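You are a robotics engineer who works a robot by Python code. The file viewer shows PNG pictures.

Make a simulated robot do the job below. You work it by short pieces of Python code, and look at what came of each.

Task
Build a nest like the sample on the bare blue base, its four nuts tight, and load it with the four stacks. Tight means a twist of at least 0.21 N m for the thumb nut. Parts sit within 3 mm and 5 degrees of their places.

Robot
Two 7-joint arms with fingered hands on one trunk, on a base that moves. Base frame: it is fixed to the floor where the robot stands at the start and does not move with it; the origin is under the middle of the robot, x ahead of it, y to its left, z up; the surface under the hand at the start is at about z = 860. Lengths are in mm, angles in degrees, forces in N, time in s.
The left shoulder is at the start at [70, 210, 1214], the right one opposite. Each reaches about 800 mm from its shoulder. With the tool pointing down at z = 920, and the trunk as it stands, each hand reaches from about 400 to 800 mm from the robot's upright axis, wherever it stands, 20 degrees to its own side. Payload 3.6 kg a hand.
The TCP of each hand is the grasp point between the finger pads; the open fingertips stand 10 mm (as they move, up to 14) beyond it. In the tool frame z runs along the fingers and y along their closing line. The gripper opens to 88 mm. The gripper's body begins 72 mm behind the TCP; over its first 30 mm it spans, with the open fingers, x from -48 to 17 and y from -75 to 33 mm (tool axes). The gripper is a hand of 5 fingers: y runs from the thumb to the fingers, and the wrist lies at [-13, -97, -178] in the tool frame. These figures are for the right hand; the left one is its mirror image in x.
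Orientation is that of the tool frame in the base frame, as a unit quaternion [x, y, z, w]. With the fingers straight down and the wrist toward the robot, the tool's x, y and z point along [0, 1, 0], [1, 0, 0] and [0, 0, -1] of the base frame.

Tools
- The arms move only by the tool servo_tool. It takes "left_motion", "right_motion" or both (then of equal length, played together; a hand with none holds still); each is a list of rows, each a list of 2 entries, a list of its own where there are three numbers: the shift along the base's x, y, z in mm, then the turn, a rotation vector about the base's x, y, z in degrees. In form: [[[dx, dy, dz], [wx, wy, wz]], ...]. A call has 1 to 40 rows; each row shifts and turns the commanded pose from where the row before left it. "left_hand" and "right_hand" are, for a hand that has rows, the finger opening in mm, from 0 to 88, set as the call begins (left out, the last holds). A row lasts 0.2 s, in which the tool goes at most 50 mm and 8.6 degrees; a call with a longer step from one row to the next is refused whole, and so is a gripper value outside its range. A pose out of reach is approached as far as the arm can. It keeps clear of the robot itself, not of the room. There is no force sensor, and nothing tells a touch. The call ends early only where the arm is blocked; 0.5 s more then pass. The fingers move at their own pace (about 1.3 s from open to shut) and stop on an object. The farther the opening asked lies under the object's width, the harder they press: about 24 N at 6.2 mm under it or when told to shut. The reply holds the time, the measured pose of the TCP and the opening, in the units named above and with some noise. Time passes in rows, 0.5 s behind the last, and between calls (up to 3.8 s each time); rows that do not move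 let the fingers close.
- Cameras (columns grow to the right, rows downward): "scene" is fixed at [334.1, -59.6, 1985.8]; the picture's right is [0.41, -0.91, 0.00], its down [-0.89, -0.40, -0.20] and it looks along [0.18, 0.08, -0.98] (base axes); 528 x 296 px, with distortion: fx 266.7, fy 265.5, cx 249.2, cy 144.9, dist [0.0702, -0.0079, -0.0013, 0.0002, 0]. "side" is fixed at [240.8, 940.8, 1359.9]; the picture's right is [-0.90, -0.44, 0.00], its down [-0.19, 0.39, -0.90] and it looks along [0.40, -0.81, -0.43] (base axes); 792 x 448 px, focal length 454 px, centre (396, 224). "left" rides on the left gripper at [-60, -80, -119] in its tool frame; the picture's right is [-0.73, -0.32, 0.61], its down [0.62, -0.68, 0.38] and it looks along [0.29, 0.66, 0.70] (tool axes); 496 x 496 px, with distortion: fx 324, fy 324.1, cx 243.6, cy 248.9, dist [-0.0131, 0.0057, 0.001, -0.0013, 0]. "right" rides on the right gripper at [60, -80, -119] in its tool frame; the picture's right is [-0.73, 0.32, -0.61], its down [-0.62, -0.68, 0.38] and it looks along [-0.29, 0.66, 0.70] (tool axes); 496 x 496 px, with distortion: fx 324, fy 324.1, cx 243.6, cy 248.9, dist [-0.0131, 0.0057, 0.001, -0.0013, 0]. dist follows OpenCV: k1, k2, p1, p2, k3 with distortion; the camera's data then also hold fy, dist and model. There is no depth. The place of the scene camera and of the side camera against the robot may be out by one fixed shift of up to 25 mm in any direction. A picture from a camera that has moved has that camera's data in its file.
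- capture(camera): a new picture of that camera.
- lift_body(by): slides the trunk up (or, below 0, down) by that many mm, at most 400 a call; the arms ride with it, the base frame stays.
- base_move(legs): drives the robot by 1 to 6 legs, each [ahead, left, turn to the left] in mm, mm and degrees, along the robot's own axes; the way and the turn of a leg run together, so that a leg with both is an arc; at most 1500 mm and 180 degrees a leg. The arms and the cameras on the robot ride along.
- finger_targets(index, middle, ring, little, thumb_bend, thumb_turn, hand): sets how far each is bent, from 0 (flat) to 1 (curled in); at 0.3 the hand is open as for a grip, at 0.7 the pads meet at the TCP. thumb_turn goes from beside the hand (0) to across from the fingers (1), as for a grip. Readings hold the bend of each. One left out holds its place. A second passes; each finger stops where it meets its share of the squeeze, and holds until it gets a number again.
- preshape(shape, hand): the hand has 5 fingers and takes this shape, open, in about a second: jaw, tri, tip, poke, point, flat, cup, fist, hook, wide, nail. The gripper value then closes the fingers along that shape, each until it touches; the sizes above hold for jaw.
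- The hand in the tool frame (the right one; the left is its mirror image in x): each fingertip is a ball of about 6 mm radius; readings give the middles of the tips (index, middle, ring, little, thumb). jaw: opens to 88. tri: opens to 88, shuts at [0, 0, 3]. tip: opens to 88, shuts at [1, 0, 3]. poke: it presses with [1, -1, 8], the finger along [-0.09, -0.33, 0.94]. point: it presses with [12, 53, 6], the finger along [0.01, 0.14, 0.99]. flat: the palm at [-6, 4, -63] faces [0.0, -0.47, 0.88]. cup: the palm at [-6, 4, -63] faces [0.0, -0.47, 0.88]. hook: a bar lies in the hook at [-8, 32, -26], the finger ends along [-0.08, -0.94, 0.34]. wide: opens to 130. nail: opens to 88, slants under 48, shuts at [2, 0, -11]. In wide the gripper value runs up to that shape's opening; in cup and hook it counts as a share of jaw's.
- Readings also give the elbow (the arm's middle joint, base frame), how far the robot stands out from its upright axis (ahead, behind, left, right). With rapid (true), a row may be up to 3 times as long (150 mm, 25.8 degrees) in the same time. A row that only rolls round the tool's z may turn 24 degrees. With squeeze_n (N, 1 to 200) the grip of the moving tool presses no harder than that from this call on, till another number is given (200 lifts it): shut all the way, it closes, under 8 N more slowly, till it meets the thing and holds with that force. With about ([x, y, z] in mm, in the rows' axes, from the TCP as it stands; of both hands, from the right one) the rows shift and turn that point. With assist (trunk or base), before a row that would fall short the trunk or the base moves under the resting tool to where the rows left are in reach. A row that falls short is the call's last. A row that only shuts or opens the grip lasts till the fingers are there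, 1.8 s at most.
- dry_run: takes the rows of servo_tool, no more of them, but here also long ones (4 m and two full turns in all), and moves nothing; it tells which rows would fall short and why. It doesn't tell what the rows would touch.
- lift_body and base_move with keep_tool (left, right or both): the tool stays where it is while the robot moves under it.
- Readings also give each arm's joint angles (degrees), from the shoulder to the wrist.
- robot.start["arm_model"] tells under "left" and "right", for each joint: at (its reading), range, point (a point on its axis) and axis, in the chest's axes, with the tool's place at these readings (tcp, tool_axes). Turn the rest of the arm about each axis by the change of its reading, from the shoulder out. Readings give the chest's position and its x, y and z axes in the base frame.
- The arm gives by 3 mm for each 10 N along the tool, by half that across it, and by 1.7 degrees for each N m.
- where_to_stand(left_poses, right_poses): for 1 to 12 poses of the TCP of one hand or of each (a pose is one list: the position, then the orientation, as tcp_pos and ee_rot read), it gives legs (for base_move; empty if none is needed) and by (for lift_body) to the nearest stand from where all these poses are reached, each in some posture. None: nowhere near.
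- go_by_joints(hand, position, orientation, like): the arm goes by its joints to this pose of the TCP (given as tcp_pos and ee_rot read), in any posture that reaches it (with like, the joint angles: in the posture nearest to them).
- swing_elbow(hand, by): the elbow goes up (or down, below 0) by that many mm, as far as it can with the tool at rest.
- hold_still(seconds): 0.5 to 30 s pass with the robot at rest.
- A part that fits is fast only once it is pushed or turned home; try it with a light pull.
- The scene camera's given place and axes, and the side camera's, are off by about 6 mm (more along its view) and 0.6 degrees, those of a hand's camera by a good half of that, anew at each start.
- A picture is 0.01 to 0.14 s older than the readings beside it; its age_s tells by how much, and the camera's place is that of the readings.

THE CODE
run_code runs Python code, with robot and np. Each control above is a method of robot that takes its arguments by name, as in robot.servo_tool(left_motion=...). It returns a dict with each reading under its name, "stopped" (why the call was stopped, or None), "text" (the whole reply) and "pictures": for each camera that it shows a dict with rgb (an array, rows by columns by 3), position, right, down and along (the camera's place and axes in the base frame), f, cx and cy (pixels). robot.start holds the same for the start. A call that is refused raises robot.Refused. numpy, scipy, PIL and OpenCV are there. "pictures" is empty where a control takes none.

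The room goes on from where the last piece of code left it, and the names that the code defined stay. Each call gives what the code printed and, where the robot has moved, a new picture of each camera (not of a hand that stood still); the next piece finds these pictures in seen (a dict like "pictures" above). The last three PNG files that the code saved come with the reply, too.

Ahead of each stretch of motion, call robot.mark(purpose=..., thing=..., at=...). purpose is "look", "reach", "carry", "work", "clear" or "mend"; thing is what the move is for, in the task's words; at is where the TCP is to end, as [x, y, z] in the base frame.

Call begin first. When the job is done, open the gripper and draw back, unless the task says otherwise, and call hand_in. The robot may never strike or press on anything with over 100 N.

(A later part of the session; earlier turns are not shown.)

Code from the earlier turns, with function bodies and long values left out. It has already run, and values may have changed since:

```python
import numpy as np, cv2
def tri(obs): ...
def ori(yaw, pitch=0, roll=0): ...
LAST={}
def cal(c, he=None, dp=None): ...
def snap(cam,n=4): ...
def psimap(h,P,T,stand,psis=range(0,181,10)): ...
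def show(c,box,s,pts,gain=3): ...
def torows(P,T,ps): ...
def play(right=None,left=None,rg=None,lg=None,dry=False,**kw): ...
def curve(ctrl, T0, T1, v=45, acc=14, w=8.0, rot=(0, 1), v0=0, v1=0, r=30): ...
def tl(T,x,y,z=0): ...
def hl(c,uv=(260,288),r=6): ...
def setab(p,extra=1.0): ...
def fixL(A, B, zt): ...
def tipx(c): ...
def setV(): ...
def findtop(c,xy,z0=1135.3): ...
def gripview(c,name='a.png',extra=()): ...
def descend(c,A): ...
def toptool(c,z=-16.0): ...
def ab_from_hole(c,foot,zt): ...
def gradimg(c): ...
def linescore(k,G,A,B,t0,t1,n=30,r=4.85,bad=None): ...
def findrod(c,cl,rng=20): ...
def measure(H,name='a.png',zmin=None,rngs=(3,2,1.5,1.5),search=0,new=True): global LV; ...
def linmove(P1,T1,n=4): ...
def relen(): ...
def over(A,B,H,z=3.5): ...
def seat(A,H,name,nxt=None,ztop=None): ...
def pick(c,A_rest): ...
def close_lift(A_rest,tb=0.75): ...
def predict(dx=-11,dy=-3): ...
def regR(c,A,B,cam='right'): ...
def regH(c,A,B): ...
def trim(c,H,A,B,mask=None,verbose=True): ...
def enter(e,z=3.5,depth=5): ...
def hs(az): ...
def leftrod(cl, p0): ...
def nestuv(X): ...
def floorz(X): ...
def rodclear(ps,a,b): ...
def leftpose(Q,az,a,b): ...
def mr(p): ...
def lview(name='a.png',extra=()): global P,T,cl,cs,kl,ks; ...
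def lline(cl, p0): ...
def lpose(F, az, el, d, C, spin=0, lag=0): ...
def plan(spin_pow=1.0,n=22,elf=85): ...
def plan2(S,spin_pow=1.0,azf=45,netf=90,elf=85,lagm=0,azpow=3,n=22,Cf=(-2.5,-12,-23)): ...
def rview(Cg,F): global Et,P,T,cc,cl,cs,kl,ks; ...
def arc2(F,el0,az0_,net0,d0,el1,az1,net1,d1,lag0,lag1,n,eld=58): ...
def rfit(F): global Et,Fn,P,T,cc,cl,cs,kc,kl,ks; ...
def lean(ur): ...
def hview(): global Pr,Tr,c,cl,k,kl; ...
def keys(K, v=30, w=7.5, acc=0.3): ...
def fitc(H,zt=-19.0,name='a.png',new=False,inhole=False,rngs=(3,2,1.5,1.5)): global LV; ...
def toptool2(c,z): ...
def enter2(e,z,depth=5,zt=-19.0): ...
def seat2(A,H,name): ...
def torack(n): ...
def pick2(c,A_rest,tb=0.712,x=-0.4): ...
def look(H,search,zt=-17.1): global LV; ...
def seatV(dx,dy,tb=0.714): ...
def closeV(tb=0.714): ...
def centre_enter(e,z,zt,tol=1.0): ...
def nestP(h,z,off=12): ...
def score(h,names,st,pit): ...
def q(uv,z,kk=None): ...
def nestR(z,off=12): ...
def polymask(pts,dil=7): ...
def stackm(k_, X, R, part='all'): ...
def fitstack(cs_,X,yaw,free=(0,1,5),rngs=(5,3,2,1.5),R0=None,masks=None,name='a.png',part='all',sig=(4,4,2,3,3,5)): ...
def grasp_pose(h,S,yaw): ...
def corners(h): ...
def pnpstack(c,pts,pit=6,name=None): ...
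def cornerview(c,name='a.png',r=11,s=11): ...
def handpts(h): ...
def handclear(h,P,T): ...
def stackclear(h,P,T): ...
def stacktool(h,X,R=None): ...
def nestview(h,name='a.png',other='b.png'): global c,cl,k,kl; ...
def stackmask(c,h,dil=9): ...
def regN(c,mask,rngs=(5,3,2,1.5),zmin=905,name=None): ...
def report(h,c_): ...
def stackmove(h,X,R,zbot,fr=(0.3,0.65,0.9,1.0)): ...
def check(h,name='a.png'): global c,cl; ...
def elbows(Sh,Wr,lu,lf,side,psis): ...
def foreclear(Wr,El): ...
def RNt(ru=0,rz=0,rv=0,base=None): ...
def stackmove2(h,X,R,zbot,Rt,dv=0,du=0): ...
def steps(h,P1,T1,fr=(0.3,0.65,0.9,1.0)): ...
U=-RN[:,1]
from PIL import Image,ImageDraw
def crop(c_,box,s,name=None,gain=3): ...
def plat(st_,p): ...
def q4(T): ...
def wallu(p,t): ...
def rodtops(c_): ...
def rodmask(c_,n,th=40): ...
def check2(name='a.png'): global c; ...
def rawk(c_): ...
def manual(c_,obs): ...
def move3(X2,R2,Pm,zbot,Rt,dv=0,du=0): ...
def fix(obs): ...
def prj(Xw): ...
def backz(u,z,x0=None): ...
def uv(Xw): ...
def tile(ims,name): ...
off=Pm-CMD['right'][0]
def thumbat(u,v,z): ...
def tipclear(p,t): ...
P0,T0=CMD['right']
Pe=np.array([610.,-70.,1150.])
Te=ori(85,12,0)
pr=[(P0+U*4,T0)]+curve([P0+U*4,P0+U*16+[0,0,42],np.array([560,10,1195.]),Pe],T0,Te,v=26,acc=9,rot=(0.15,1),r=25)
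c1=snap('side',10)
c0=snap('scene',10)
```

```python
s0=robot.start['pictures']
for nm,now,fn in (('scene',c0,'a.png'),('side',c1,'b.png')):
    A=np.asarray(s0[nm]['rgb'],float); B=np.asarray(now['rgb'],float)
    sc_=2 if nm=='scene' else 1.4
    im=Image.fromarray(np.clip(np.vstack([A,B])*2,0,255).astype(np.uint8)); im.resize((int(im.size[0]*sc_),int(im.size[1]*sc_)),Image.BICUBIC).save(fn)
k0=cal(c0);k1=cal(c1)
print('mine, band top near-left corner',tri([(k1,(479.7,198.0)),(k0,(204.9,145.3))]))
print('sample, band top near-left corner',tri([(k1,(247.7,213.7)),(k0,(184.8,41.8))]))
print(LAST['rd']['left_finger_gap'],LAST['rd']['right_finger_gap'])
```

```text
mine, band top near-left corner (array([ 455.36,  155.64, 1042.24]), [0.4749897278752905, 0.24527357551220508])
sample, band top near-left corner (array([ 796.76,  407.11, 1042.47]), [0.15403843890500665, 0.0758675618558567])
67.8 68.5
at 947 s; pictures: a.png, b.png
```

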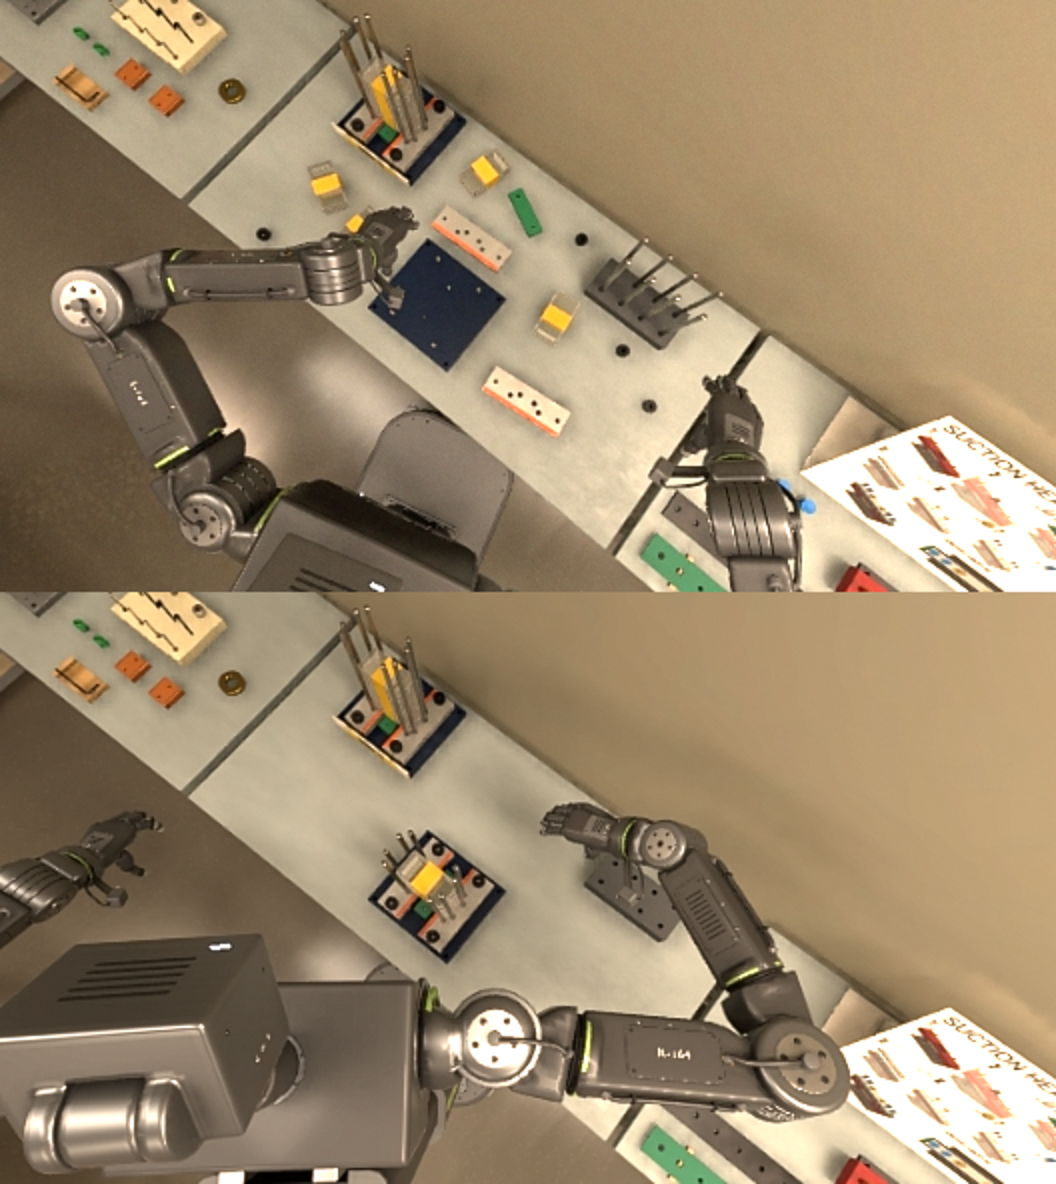

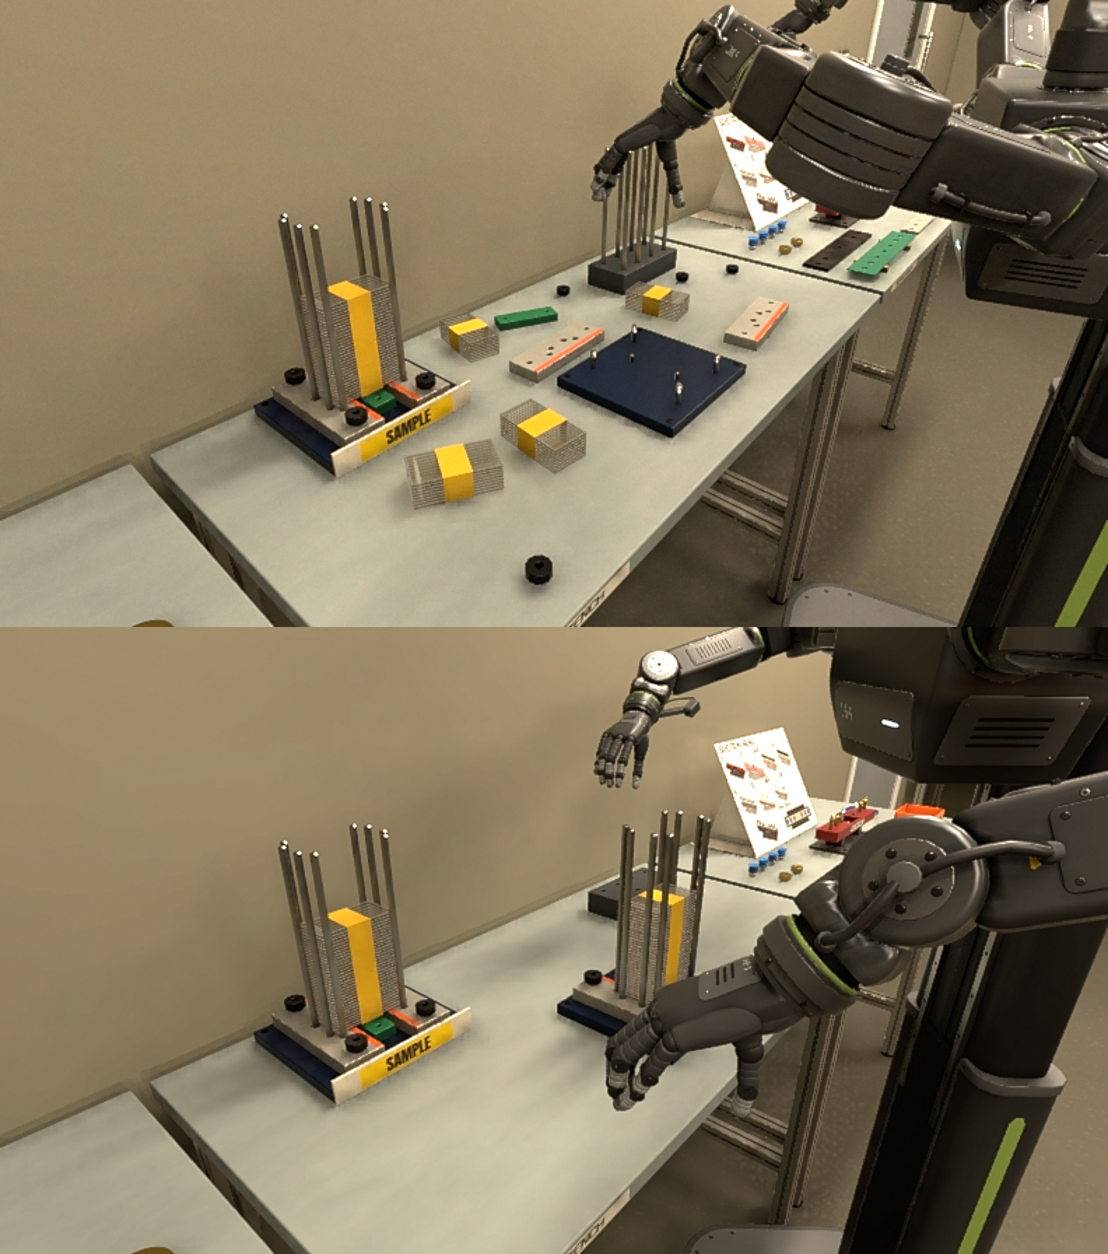

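Request:
hand_in()

```text
Handed in.
```

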